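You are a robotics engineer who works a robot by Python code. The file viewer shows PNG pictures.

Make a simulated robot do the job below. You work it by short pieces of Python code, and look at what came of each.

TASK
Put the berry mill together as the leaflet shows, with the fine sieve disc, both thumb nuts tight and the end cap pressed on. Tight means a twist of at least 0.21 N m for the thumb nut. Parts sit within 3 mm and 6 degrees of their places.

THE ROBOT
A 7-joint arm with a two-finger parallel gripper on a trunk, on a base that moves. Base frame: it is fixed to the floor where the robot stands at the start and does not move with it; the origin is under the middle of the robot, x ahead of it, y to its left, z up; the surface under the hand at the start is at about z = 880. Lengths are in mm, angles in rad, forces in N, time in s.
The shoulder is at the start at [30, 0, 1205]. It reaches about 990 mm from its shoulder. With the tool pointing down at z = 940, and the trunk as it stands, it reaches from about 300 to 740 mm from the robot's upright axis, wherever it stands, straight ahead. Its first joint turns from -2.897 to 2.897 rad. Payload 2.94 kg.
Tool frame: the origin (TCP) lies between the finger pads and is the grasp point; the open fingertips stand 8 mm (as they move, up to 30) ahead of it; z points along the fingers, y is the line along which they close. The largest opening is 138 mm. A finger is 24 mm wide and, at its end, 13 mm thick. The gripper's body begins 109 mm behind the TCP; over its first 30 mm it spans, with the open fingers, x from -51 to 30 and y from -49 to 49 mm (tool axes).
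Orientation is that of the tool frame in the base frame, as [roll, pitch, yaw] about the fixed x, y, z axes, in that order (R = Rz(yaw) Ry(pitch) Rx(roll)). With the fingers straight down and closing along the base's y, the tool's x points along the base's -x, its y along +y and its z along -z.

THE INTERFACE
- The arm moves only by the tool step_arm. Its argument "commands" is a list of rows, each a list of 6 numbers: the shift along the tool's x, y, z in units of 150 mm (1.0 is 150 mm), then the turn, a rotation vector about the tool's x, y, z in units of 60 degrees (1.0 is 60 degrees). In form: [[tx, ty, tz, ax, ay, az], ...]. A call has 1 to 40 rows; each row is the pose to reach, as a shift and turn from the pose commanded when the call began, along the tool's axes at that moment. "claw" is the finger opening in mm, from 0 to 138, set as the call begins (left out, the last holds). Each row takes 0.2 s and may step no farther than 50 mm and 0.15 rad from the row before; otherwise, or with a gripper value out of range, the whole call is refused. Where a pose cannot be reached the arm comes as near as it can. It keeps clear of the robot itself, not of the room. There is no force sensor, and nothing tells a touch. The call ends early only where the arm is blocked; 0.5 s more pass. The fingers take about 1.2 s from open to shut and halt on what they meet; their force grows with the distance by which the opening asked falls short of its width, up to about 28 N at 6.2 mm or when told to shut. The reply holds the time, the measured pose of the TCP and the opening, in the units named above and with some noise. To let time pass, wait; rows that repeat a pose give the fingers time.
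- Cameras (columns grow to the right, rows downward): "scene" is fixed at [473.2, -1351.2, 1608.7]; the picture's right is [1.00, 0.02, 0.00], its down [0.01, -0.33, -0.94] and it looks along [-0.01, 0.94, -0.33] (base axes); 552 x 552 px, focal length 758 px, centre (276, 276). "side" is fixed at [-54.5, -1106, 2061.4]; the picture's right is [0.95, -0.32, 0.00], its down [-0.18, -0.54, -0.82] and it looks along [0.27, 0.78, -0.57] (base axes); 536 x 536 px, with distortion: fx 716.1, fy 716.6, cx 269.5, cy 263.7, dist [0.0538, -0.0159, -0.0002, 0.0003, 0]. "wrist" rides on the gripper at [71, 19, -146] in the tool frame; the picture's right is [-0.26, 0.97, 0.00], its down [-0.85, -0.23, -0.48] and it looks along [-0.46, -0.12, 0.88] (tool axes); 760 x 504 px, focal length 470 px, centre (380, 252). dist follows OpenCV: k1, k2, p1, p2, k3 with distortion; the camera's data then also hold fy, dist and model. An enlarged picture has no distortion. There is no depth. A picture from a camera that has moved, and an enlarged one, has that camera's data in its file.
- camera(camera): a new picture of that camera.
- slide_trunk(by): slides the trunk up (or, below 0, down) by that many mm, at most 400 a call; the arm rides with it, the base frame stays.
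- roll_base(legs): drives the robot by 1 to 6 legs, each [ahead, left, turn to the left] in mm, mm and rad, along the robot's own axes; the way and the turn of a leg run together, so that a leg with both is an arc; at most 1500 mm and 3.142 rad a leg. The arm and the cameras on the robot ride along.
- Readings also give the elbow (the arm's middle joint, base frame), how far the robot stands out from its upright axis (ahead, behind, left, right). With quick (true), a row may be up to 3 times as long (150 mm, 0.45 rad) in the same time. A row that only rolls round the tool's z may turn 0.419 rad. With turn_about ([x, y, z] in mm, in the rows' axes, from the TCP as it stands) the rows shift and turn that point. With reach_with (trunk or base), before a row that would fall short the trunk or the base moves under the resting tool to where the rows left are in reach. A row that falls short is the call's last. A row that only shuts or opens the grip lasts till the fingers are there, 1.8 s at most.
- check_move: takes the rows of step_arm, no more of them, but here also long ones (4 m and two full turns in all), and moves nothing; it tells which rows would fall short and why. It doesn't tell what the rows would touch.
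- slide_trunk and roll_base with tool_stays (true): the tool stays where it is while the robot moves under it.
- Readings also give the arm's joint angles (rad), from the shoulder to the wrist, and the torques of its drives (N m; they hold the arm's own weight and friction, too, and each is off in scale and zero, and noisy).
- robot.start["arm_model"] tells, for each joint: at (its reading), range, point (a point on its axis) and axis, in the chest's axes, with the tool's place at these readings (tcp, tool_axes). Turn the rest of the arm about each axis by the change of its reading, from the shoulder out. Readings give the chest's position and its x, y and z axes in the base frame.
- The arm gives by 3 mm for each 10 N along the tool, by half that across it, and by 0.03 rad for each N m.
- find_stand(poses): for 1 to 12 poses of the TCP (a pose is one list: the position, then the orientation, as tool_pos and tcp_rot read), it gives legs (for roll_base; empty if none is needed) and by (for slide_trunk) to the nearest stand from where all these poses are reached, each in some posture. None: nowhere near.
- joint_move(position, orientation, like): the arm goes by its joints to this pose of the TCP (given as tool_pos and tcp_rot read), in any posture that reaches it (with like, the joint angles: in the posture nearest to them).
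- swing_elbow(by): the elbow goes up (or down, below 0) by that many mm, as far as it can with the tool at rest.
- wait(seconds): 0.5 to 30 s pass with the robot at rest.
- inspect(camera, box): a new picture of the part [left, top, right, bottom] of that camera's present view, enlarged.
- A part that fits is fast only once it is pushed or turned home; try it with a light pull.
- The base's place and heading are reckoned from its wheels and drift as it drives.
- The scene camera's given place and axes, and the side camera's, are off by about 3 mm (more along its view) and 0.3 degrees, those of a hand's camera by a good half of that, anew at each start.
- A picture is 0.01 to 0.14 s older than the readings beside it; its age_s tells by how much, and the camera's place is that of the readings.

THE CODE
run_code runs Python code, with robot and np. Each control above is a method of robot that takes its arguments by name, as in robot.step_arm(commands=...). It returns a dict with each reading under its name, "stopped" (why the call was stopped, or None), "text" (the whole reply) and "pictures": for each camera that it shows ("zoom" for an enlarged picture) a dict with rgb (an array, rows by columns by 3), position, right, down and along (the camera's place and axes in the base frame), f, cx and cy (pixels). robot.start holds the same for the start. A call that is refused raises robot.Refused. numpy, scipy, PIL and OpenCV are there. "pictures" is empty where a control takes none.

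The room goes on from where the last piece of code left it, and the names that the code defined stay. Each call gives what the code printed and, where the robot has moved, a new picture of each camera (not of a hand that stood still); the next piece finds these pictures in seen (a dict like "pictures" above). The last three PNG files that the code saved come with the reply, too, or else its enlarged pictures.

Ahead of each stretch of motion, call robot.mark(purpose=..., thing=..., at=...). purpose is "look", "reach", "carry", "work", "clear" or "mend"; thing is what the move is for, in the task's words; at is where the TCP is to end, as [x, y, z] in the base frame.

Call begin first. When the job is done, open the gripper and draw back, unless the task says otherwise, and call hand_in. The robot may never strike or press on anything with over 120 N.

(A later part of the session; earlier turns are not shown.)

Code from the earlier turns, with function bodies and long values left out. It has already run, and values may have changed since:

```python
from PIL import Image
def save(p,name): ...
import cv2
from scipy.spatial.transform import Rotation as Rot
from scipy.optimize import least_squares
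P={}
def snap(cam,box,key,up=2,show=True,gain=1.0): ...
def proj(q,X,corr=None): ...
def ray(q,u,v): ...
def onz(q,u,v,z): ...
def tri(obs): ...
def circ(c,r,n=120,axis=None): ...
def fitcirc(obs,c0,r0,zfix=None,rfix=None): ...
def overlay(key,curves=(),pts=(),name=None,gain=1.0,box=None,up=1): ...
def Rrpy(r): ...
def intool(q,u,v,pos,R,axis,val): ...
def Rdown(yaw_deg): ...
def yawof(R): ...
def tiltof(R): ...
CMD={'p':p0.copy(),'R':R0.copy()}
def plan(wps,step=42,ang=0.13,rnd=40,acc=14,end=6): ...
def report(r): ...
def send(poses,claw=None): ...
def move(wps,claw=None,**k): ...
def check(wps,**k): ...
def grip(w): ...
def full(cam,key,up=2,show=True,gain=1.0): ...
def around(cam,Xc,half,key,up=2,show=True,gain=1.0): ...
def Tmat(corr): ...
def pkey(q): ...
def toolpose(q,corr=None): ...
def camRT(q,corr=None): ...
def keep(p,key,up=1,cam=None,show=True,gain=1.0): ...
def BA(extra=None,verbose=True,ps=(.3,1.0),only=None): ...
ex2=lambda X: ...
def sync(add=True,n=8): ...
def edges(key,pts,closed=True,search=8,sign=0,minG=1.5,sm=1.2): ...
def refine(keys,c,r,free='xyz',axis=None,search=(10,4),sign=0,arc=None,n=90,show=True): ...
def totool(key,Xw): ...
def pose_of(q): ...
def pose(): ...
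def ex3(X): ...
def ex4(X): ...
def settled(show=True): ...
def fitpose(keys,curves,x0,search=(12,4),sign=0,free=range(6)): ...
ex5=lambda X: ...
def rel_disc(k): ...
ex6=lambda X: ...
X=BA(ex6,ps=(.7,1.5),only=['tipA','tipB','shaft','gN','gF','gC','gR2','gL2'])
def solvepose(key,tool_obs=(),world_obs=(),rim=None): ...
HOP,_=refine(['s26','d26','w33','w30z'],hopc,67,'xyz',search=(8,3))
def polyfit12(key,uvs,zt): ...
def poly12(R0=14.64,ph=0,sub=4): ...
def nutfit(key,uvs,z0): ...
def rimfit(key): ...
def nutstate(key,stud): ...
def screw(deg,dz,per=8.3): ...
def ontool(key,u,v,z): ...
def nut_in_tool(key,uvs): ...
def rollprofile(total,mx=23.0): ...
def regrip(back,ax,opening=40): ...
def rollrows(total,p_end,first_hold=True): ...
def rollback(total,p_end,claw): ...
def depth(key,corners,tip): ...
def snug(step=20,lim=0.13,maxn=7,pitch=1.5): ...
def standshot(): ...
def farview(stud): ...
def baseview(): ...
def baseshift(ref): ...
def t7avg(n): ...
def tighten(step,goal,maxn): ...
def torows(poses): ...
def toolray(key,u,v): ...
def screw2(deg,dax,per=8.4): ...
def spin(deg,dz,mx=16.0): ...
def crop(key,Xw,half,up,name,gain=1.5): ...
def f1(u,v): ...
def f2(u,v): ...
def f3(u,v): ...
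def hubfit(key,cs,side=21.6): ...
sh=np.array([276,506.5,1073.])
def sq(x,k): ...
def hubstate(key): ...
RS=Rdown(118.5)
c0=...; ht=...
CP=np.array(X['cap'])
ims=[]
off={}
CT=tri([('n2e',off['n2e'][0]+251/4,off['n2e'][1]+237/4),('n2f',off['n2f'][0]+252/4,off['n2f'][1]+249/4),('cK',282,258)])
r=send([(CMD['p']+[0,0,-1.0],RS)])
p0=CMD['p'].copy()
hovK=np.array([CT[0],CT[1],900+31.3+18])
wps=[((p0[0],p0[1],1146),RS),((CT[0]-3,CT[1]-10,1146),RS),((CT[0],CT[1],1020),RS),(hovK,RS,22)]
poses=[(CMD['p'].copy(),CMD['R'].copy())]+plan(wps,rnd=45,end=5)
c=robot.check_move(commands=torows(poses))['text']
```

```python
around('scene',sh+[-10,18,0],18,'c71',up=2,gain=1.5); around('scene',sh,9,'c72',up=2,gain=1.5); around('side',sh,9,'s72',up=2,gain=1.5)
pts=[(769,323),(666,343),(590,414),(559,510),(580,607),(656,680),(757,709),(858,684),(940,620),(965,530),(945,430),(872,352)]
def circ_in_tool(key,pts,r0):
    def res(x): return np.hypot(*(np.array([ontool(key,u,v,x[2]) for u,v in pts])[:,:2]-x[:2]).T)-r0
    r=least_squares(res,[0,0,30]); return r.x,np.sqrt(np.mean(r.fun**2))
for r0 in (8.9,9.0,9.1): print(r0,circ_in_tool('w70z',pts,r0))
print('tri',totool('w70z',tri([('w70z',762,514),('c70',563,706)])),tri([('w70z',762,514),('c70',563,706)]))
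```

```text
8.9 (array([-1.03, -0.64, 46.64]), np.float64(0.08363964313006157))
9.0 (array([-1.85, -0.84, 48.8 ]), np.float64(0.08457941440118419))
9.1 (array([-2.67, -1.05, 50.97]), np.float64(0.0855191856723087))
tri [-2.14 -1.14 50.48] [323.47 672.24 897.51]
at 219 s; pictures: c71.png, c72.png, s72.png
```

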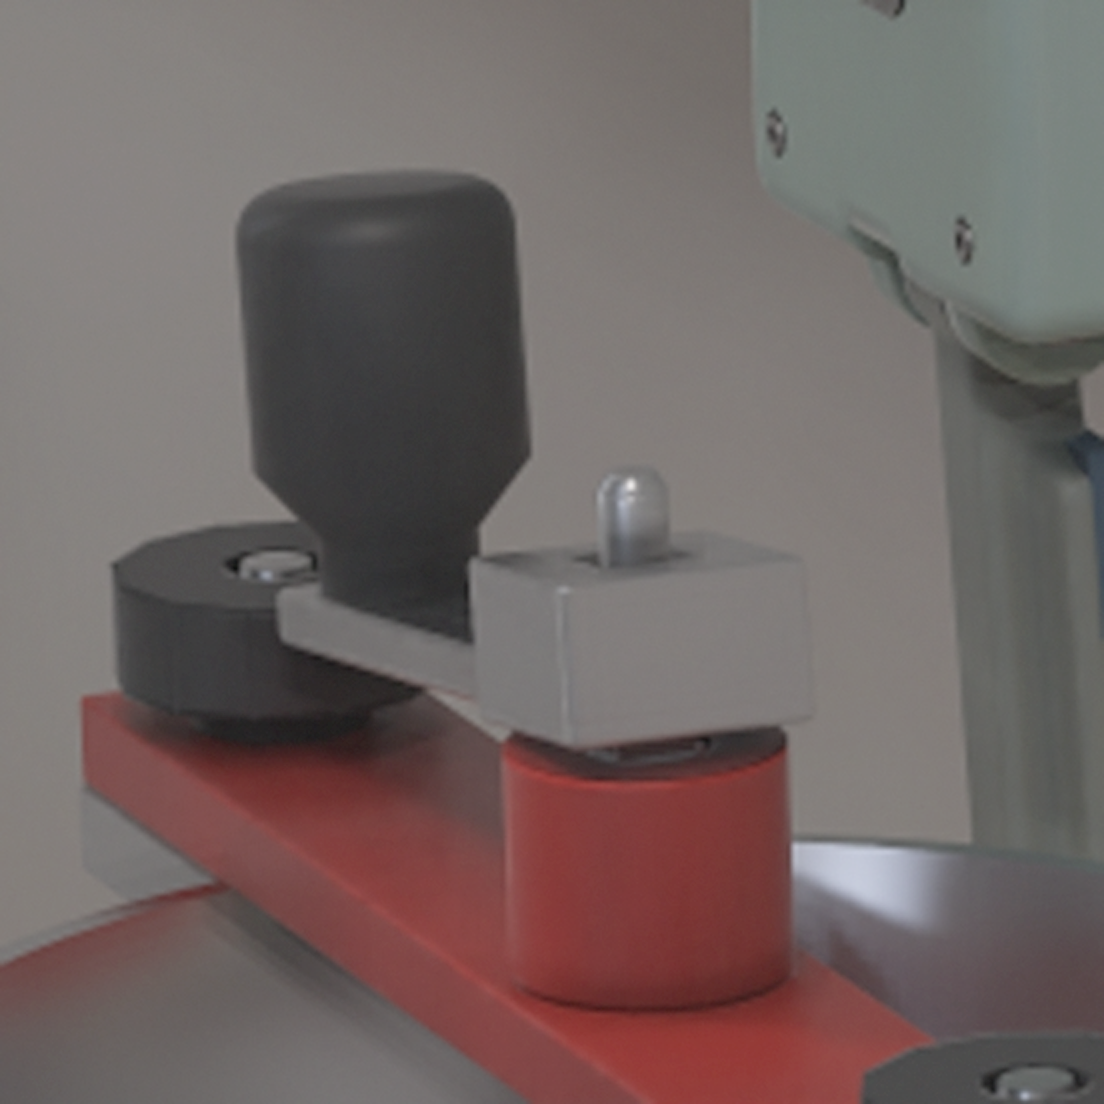

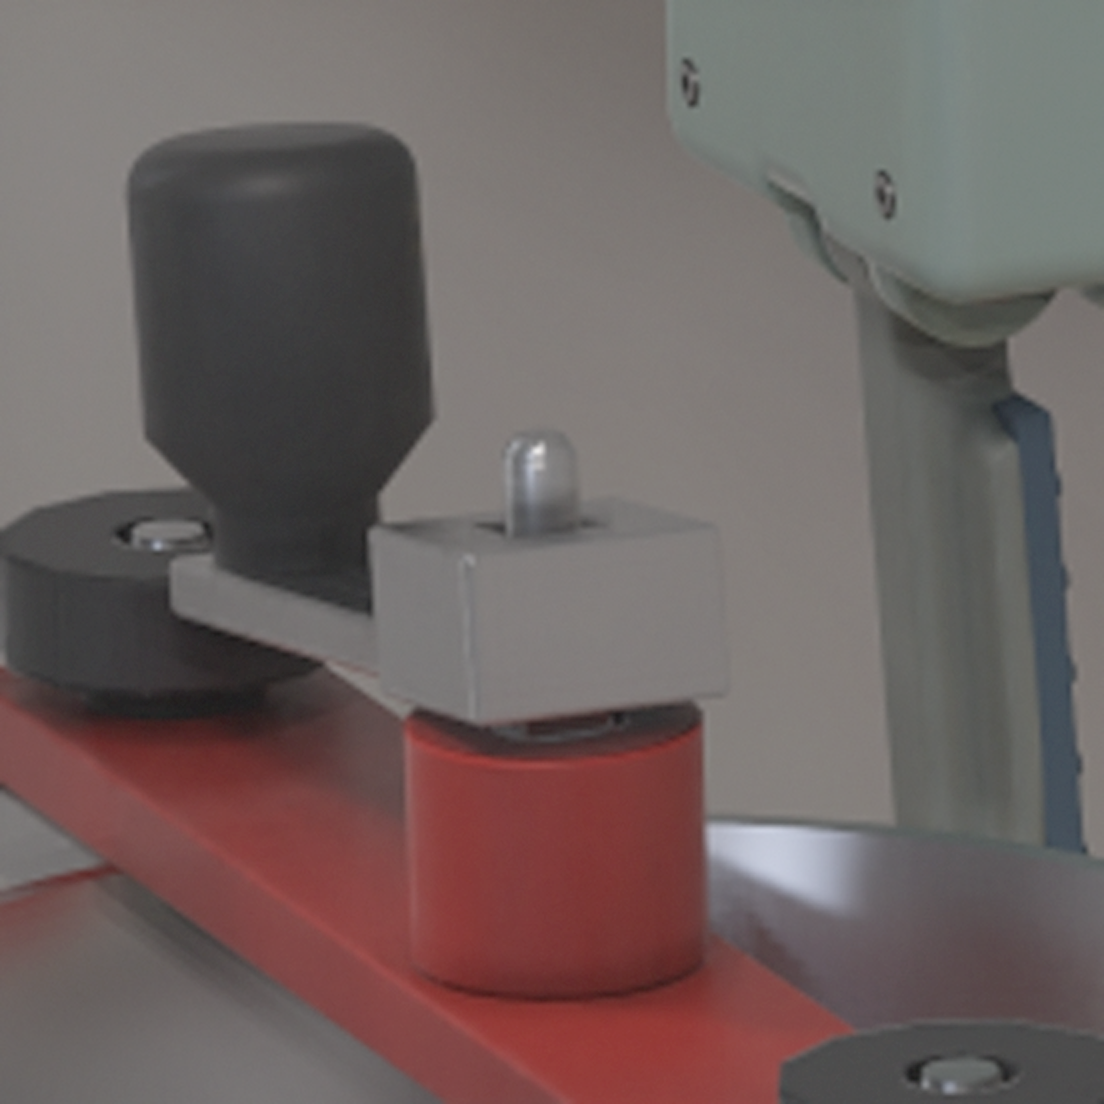

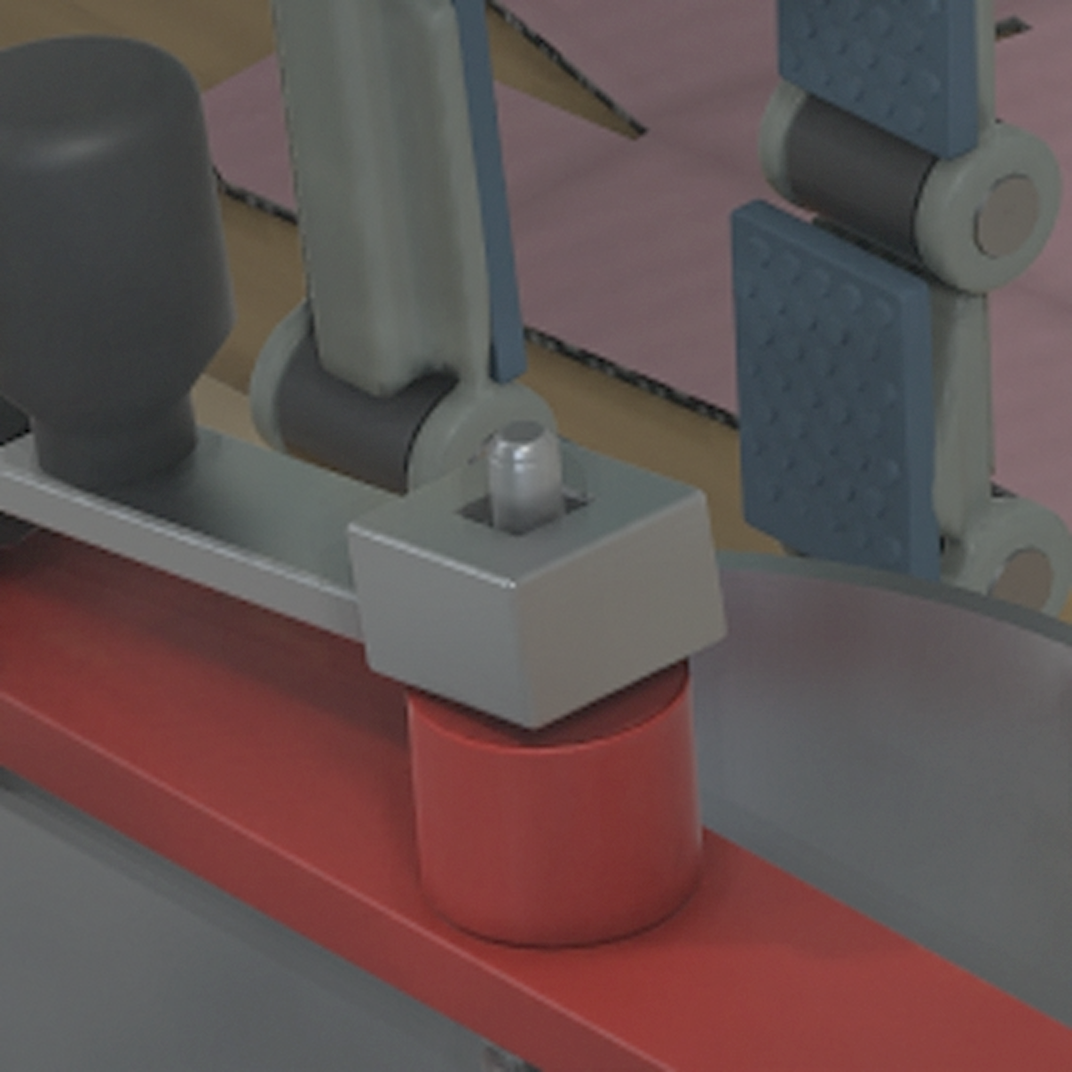

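```python
a_=10.8; hh=13.6
CM={'lt':(a_,a_,0),'ft':(-a_,a_,0),'rt':(-a_,-a_,0),'lb':(a_,a_,-hh),'fb':(-a_,a_,-hh),'rb':(-a_,-a_,-hh),'et':(65.5,7.8,-8.8),'eb':(65.5,7.8,-hh),'hole':(0,0,0)}
def crankfit(obs):
    def Rr(x): return Rot.from_euler('ZYX',x[3:6],degrees=True).as_matrix()
    r=least_squares(lambda x:np.concatenate([proj(k,x[:3]+Rr(x)@np.array(CM[n]))-[u,v] for k,n,u,v in obs]),[275,506,1075,118,0,0])
    print('hub top',r.x[:3],'yaw,pitch(knob down +),roll',r.x[3:],'rms px %.1f'%np.sqrt(np.mean(r.fun**2))); return r.x
xc=crankfit([('c72','lt',370,530),('c72','ft',468,560),('c72','rt',720,524),('c72','lb',379,692),('c72','fb',477,724),('c72','rb',728,693),('c72','et',170,562),('c72','eb',172,612),
 ('s72','lt',349,527),('s72','ft',514,585),('s72','rt',702,492),('s72','lb',368,666),('s72','fb',533,729),('s72','rb',725,634),('s70','et',228,528),('s70','eb',232,563)])
x0=crankfit([('c65','ft',487,597),('c65','rt',735,560),('c65','fb',492,758),('c65','rb',738,722),('c65','hole',561,544),('s65','ft',534,618),('s65','rt',724,521),('s65','fb',542,757),('s65','rb',734,657),('s65','hole',544,524)])
print('tip now',tri([('c72',540,435),('s72',520,432)]))
```

```text
hub top [ 274.48  507.81 1076.04] yaw,pitch(knob down +),roll [117.45   8.14   0.83] rms px 2.5
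hub top [ 275.75  506.73 1074.92] yaw,pitch(knob down +),roll [118.32  -0.77   0.  ] rms px 1.4
tip now [ 274.5   507.39 1083.68]
at 219 s; pictures: none, as the robot has not moved
```

```python
move([(CMD['p']+np.array([0.1,-1.1,-27.6]),RS)],step=14,end=4)
grip(0); settled(); snap('wrist',[330,170,440,280],'w73z'); around('scene',CT+[0,0,15],10,'c73',up=2,gain=1.5)
```

```text
t 219.6 stop None pos [324.8 672.9 920.8] yaw 118.43 tilt [-0.92 -1.64] w 33.8 | err [ 1.14  1.13 -0.9 ] [-1.64  0.92 -1.22]
   q [-0.99  0.96 -0.38  1.36  0.39  0.9   1.59] tau [ -0.09 -24.36  -4.11  -7.77   0.06  -0.3   -0.13] chest [-134.7, 259.8, 1205.0]
t 220.3 stop None pos [324.8 672.9 920.9] yaw 118.43 tilt [-0.92 -1.64] w 18.2 | err [ 1.14  1.13 -0.8 ] [-1.64  0.92 -1.22]
   q [-0.99  0.96 -0.38  1.36  0.39  0.9   1.59] tau [ -0.3  -23.83  -4.32  -7.93  -0.01  -0.13  -0.03] chest [-134.8, 259.7, 1205.0]
   settled [323.01 672.01 921.63] yaw 118.42 tilt [-1.04 -0.67] err [-0.65  0.24 -0.07] [-0.67  1.04 -1.39]
at 220 s; pictures: scene, wrist, side, w73z.png, c73.png
```

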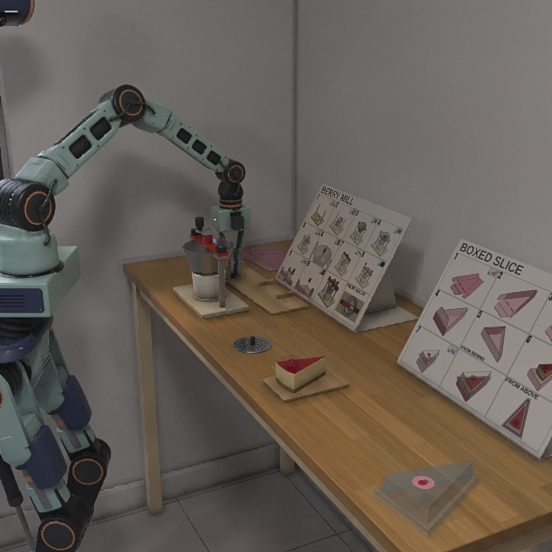

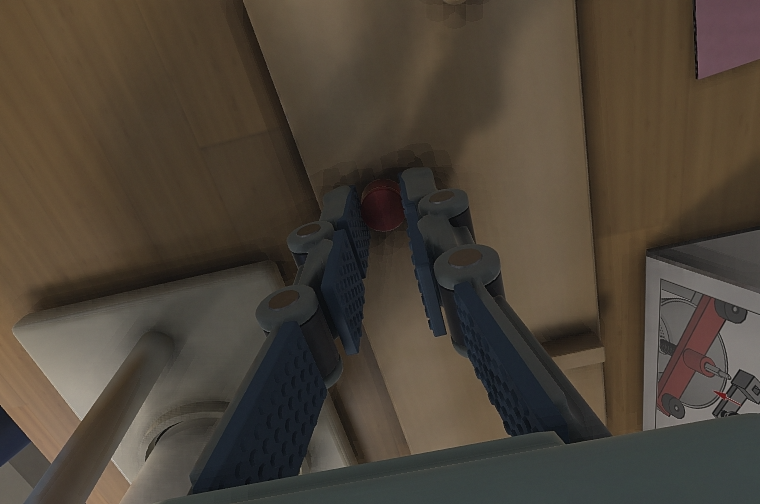

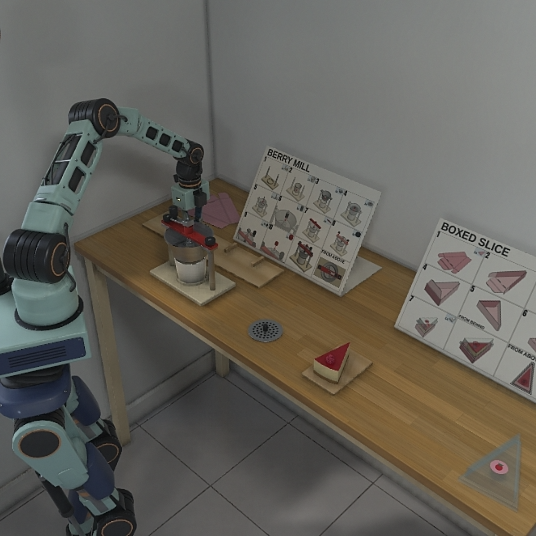

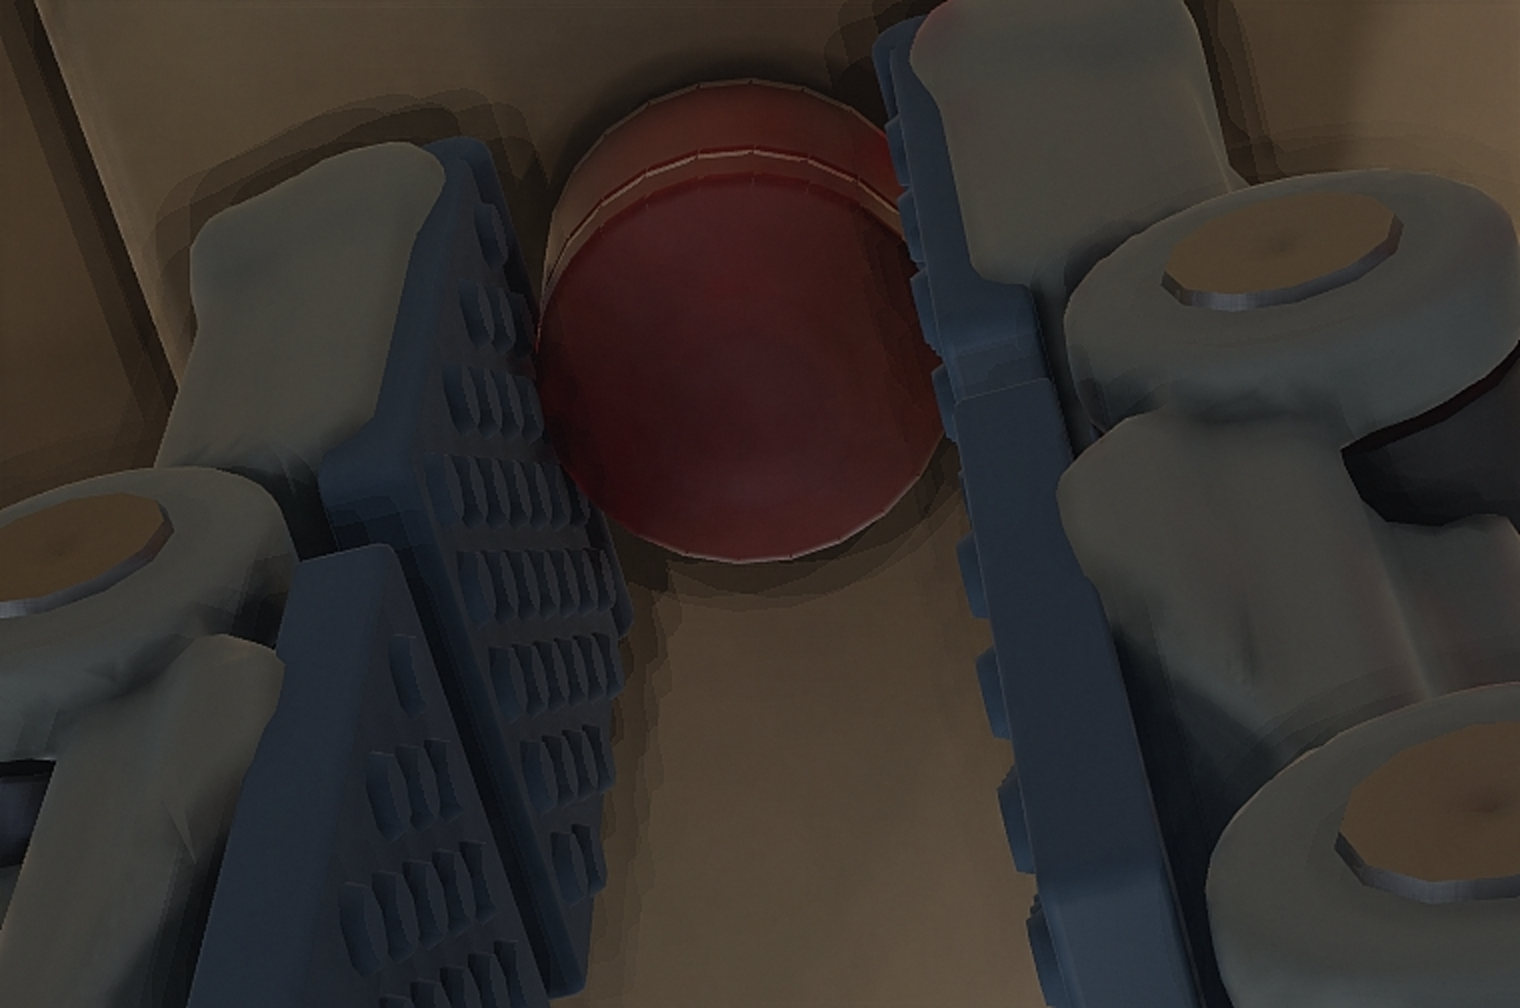

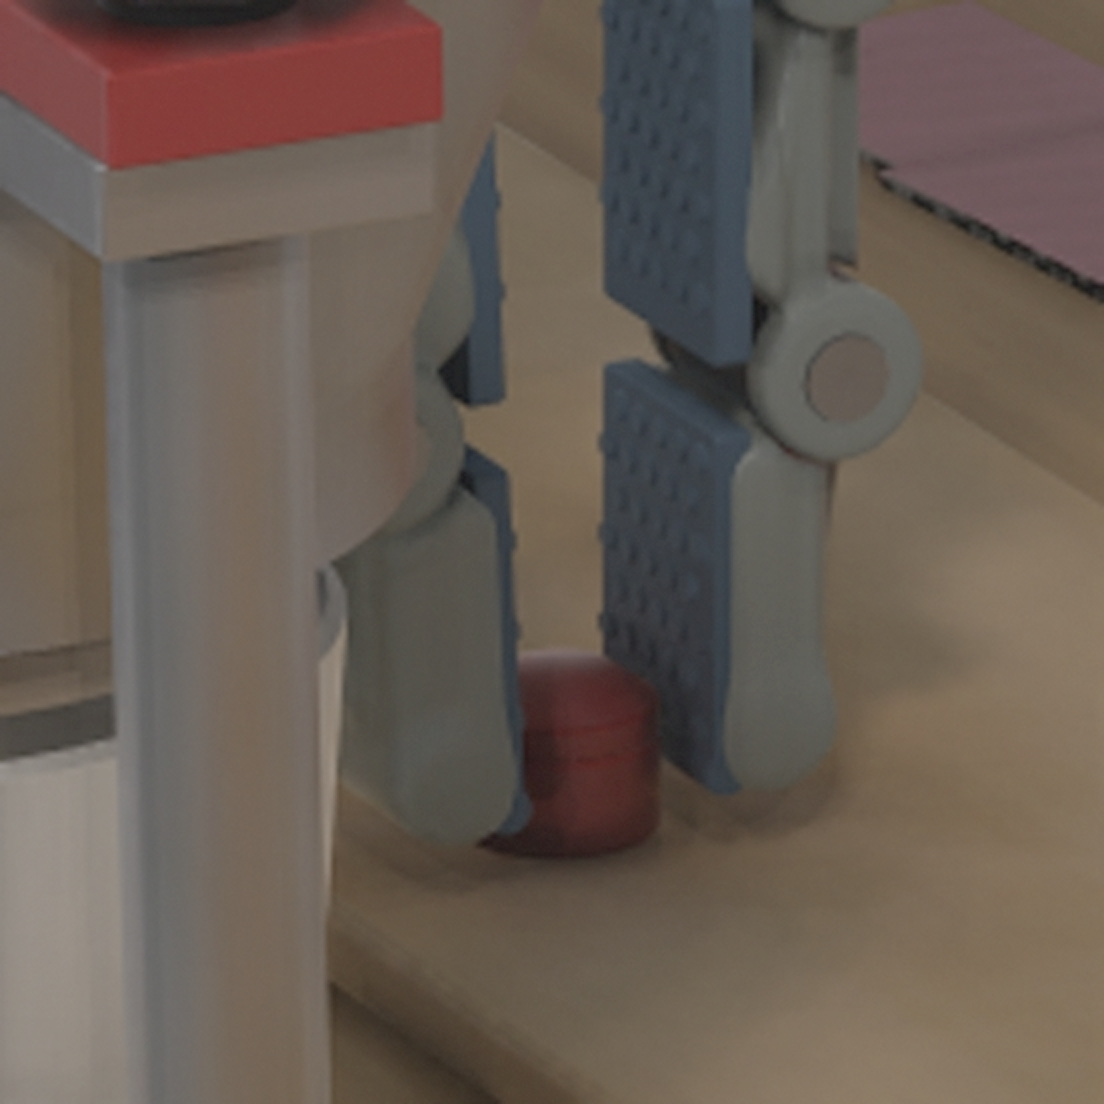

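```python
pc=[(752,172),(697,175),(646,190),(600,217),(562,257),(810,180),(858,201),(582,498),(634,534),(687,556),(740,563),(792,559),(843,539),(888,510),(924,470)]
for r0 in (9.0,9.05,9.1): print(r0,circ_in_tool('w73z',pc,r0))
print('tri',totool('w73z',tri([('w73z',745,366),('c73',560,706)])))
cap_t=circ_in_tool('w73z',pc,9.05)[0]
SH=np.array([274.5,507.4,1083.7])
tK=SH-RS@np.array([cap_t[0],cap_t[1],0]); hovS=np.array([tK[0],tK[1],1083.7+6+cap_t[2]+11.4])
p0=CMD['p']
wps=[((p0[0],p0[1],1146),RS),((hovS[0],hovS[1],1146),RS),(hovS,RS,12)]
poses=plan(wps,rnd=75,end=4); print(np.array([np.r_[p,yawof(R)] for p,R in poses]).round(0))
c=robot.check_move(commands=torows(poses))['text']; print(c)
if 'every row' in c:
    robot.mark(purpose='carry',thing='end cap',at=[float(tK[0]),float(tK[1]),1110.0])
    send(poses); settled(); full('wrist','w74',show=False); snap('wrist',[330,170,440,280],'w74z')
    around('scene',sh+[0,0,12],11,'c74',up=2,gain=1.4); around('side',sh+[0,0,12],11,'s74',up=2,gain=1.4)
```

```text
9.0 (array([ 1.76,  0.05, 21.38]), np.float64(0.05693678610167231))
9.05 (array([ 1.37, -0.05, 22.31]), np.float64(0.05725310158001641))
9.1 (array([ 0.98, -0.14, 23.24]), np.float64(0.05756941705835895))
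tri [ 0.65  0.12 24.29]
[[ 324.  672.  935.  119.]
 [ 324.  672.  961.  119.]
 [ 324.  672.  999.  119.]
 [ 324.  672. 1039.  119.]
 [ 324.  672. 1079.  119.]
 [ 321.  661. 1117.  119.]
 [ 312.  631. 1141.  119.]
 [ 301.  593. 1146.  119.]
 [ 290.  555. 1146.  119.]
 [ 281.  526. 1146.  119.]
 [ 276.  509. 1143.  119.]
 [ 275.  506. 1133.  119.]
 [ 275.  506. 1123.  119.]]
every row is in reach
t 223.4 stop None pos [ 276.5  506.7 1121.9] yaw 118.43 tilt [-0.92 -1.64] w 18.2 | err [ 1.31  0.48 -1.51] [-1.64  0.92 -1.22]
   q [-1.02  0.33 -0.54  1.81  0.19  1.06  1.49] tau [  0.63 -14.69  -2.04  -9.13   0.02  -0.23  -0.07] chest [-134.8, 259.7, 1205.4]
   settled [ 275.99  506.26 1122.26] yaw 118.43 tilt [-0.62 -1.04] err [ 0.79  0.04 -1.15] [-1.04  0.62 -1.17]
at 223 s; pictures: scene, wrist, side, w74z.png, c74.png, s74.png
```

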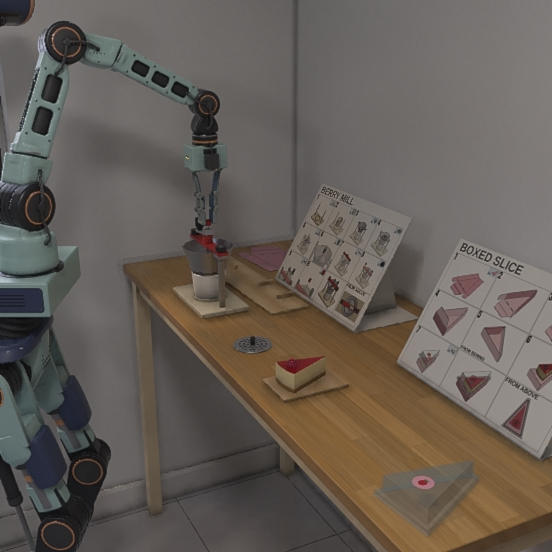

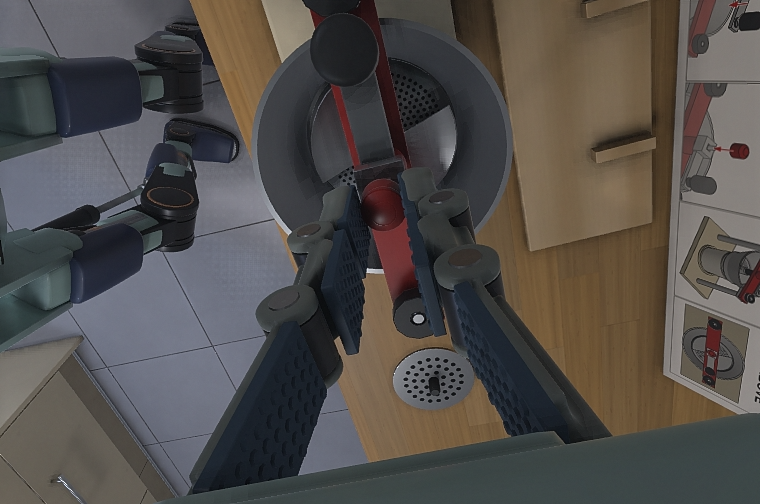

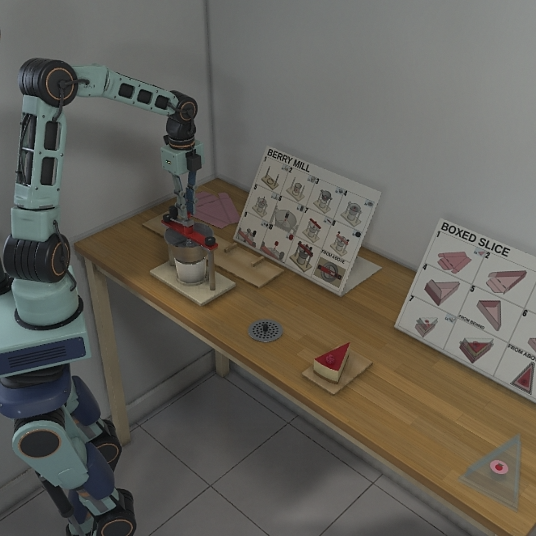

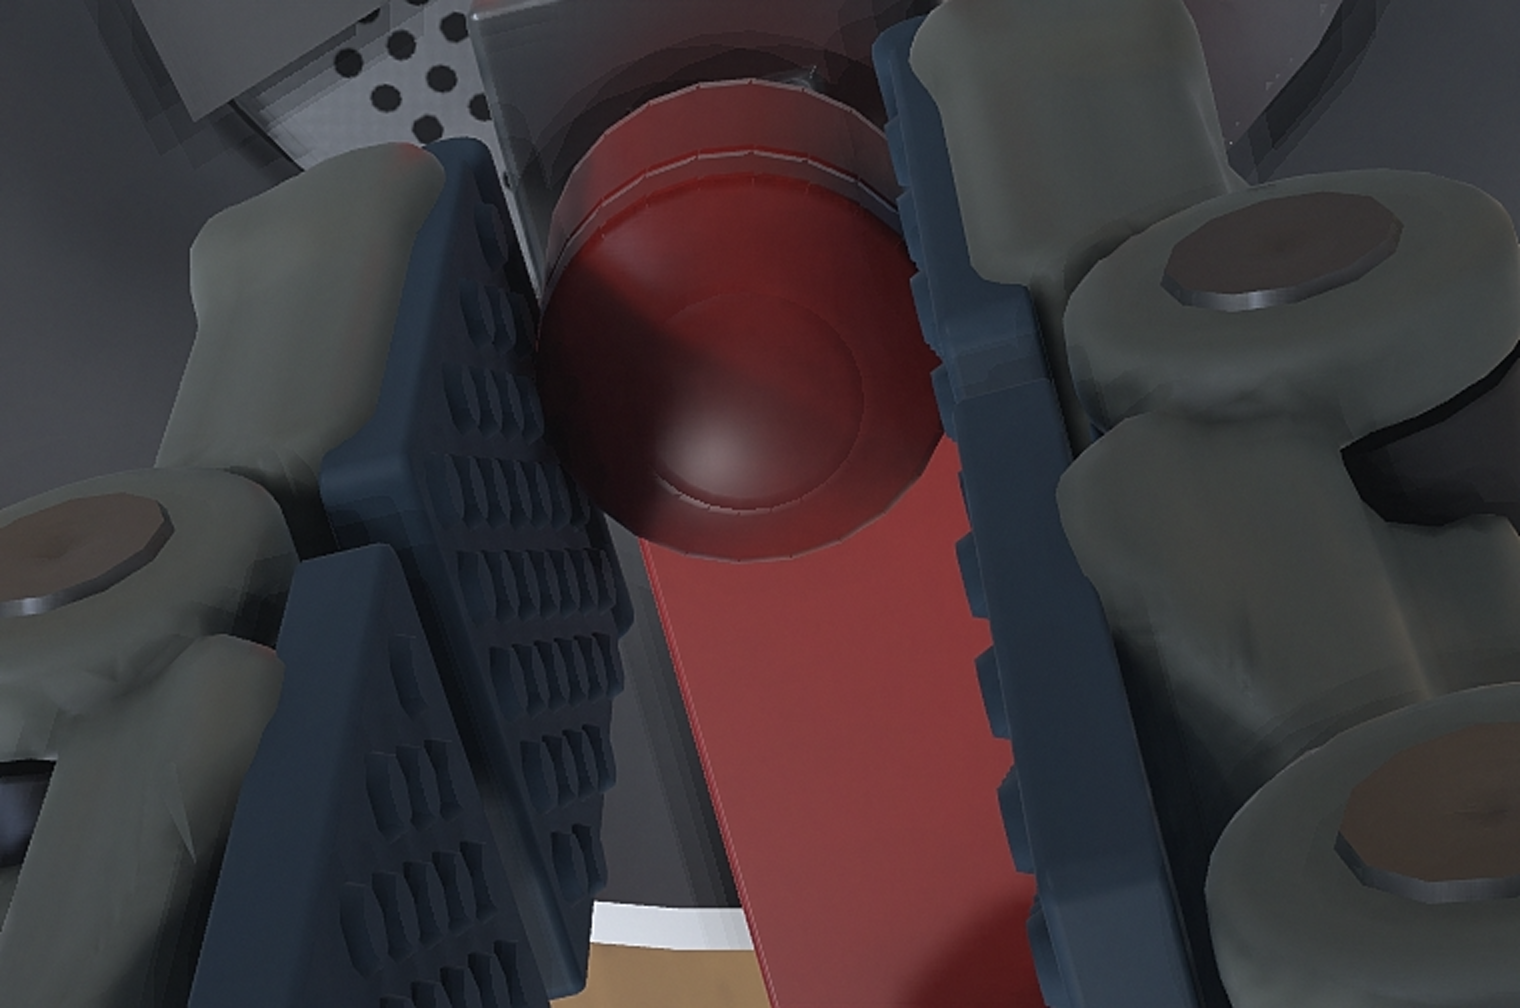

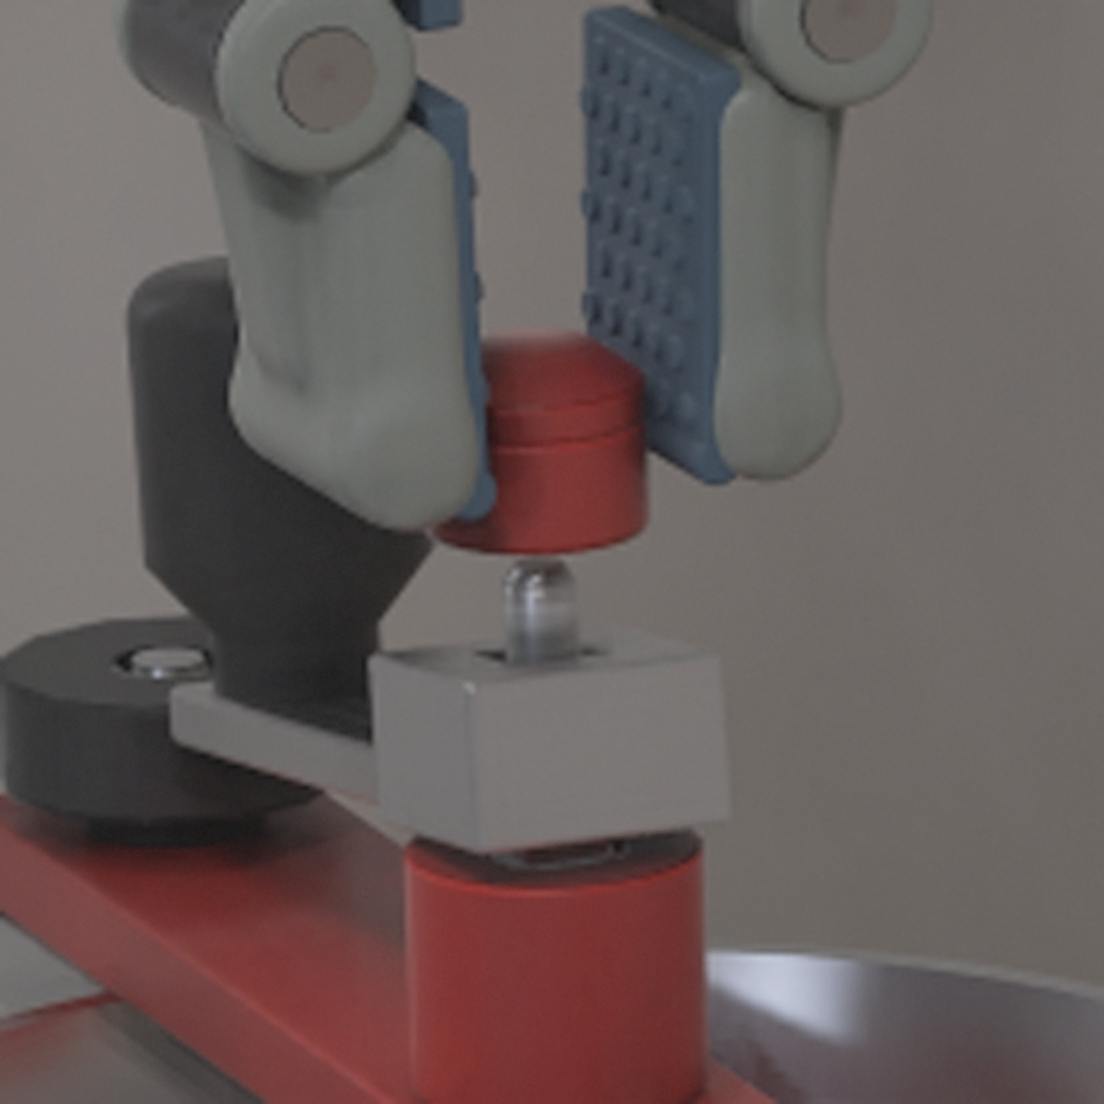

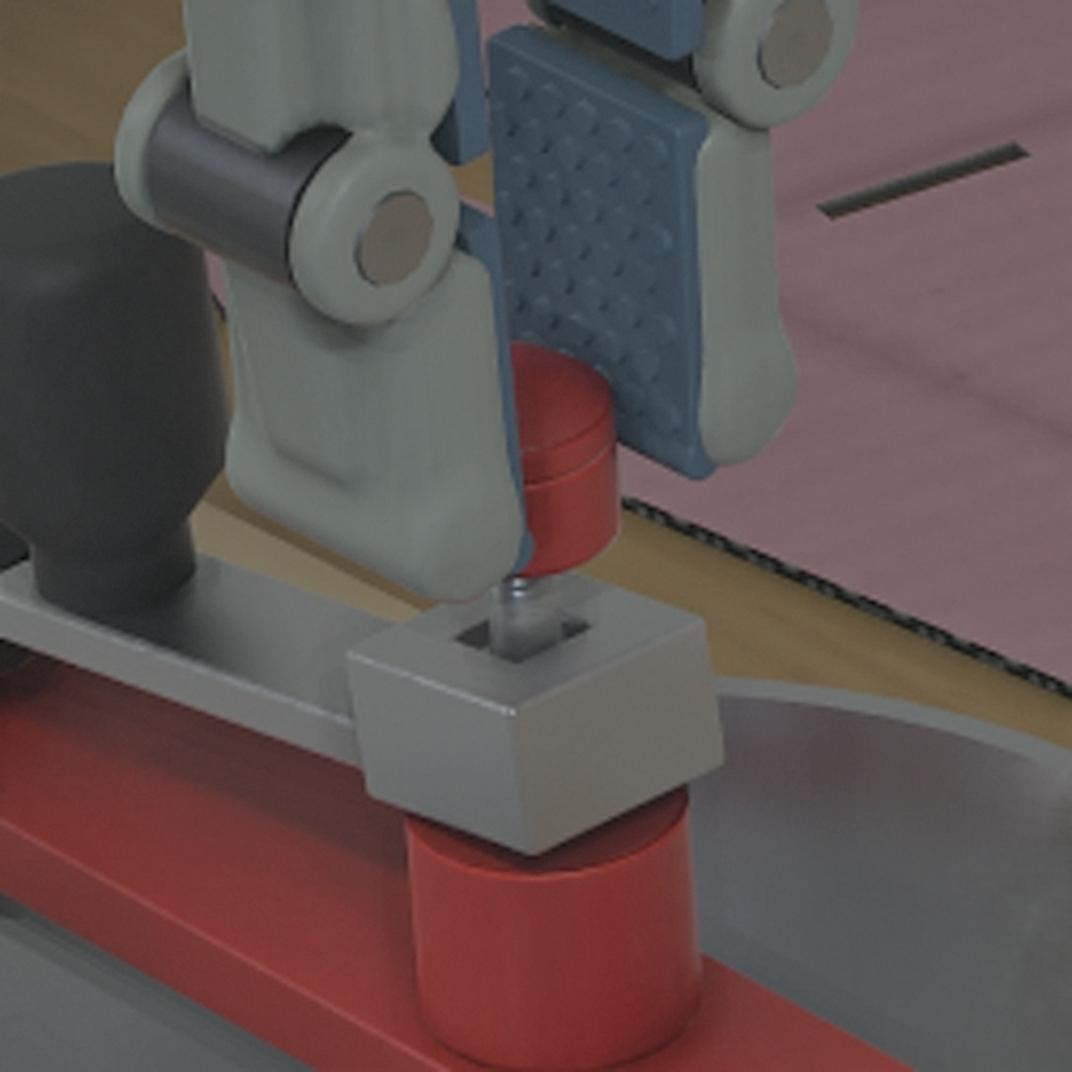

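```python
cap_t=np.array([0.75,-0.05,23.8])
def capstate(key):
    c,n=rimfit(key); p,R=toolpose(P[key]); cb=p+R@(cap_t+[0,0,11.3])+(HOP-c); print('by rim: cap bottom',cb,'inl',n,'c-HOP',c-HOP,'tool tilt',tiltof(R)); return cb
cb=capstate('w74')
print('fixed: cap bottom',tri([('c74',541,524),('s74',515,524)]))
for k in ['c74','s74']: overlay(k,curves=[circ(cb,9,60),circ(cb+[0,0,11.3],9,60)],pts=[cb,SH],gain=1.4,box=[350,280,750,720],up=2,name='o'+k)
# hub corner seen by the hand, against the fixed cameras' fit
Rc_=Rot.from_euler('ZYX',xc[3:6],degrees=True).as_matrix(); lt=xc[:3]+Rc_@np.array(CM['lt'])
c,n=rimfit('w74'); print('hub corner: fixed',lt,'hand',onz('w74z',473,14,lt[2]+(c-HOP)[2])+(HOP-c))
```

```text
by rim: cap bottom [ 274.42  507.97 1087.06] inl 58 c-HOP [ 1.15 -1.11  0.11] tool tilt [-0.62 -1.04]
fixed: cap bottom [ 274.57  508.07 1086.67]
hub corner: fixed [ 259.96  512.33 1074.66] hand [ 260.37  512.71 1074.66]
at 223 s; pictures: oc74.png, os74.png
```

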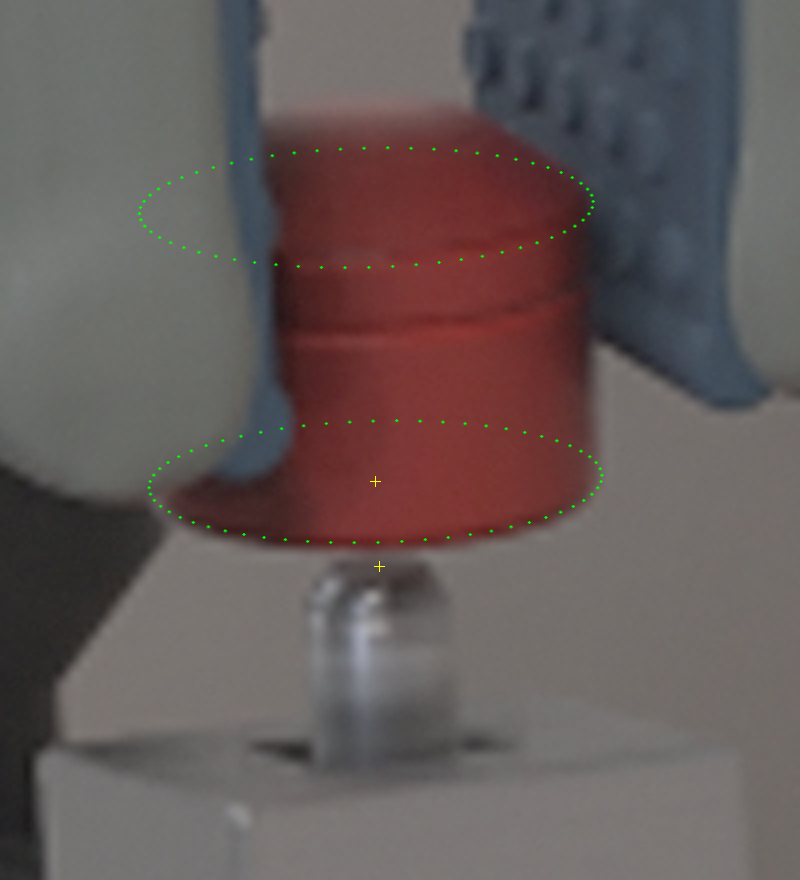

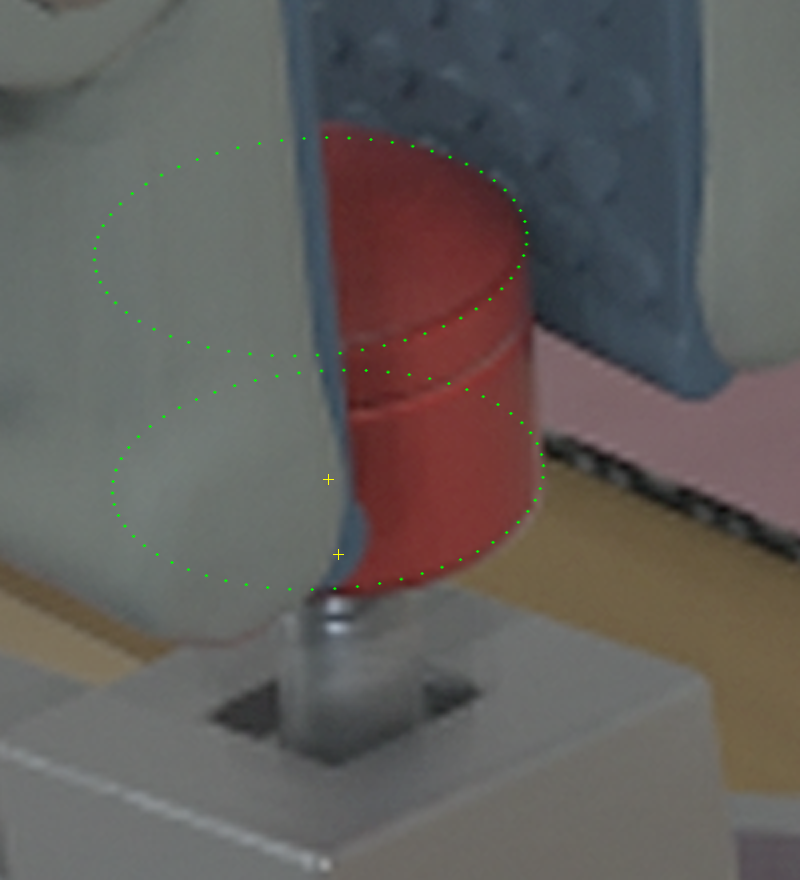

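```python
c0=CMD['p']+np.array([0.0,-0.1,0])
r=send([(c0+[0,0,-dz],RS) for dz in (2.5,5.5,7.8)])
full('wrist','w75',show=False); cb=capstate('w75'); snap('wrist',[330,170,440,280],'w75z')
around('scene',sh+[0,0,5],11,'c75',up=2,gain=1.4)
```

```text
t 224.4 stop None pos [ 275.8  506.5 1113.7] yaw 118.43 tilt [-0.92 -1.64] w 18.2 | err [ 0.61  0.38 -1.91] [-1.64  0.92 -1.22]
   q [-1.02  0.33 -0.54  1.82  0.19  1.04  1.48] tau [  0.13 -14.83  -1.69  -8.9    0.19  -0.32  -0.16] chest [-134.8, 259.7, 1205.3]
by rim: cap bottom [ 274.7   507.7  1079.99] inl 53 c-HOP [ 1.14 -1.06  0.33] tool tilt [-1.72 -2.12]
at 224 s; pictures: scene, wrist, side, w75z.png, c75.png
```

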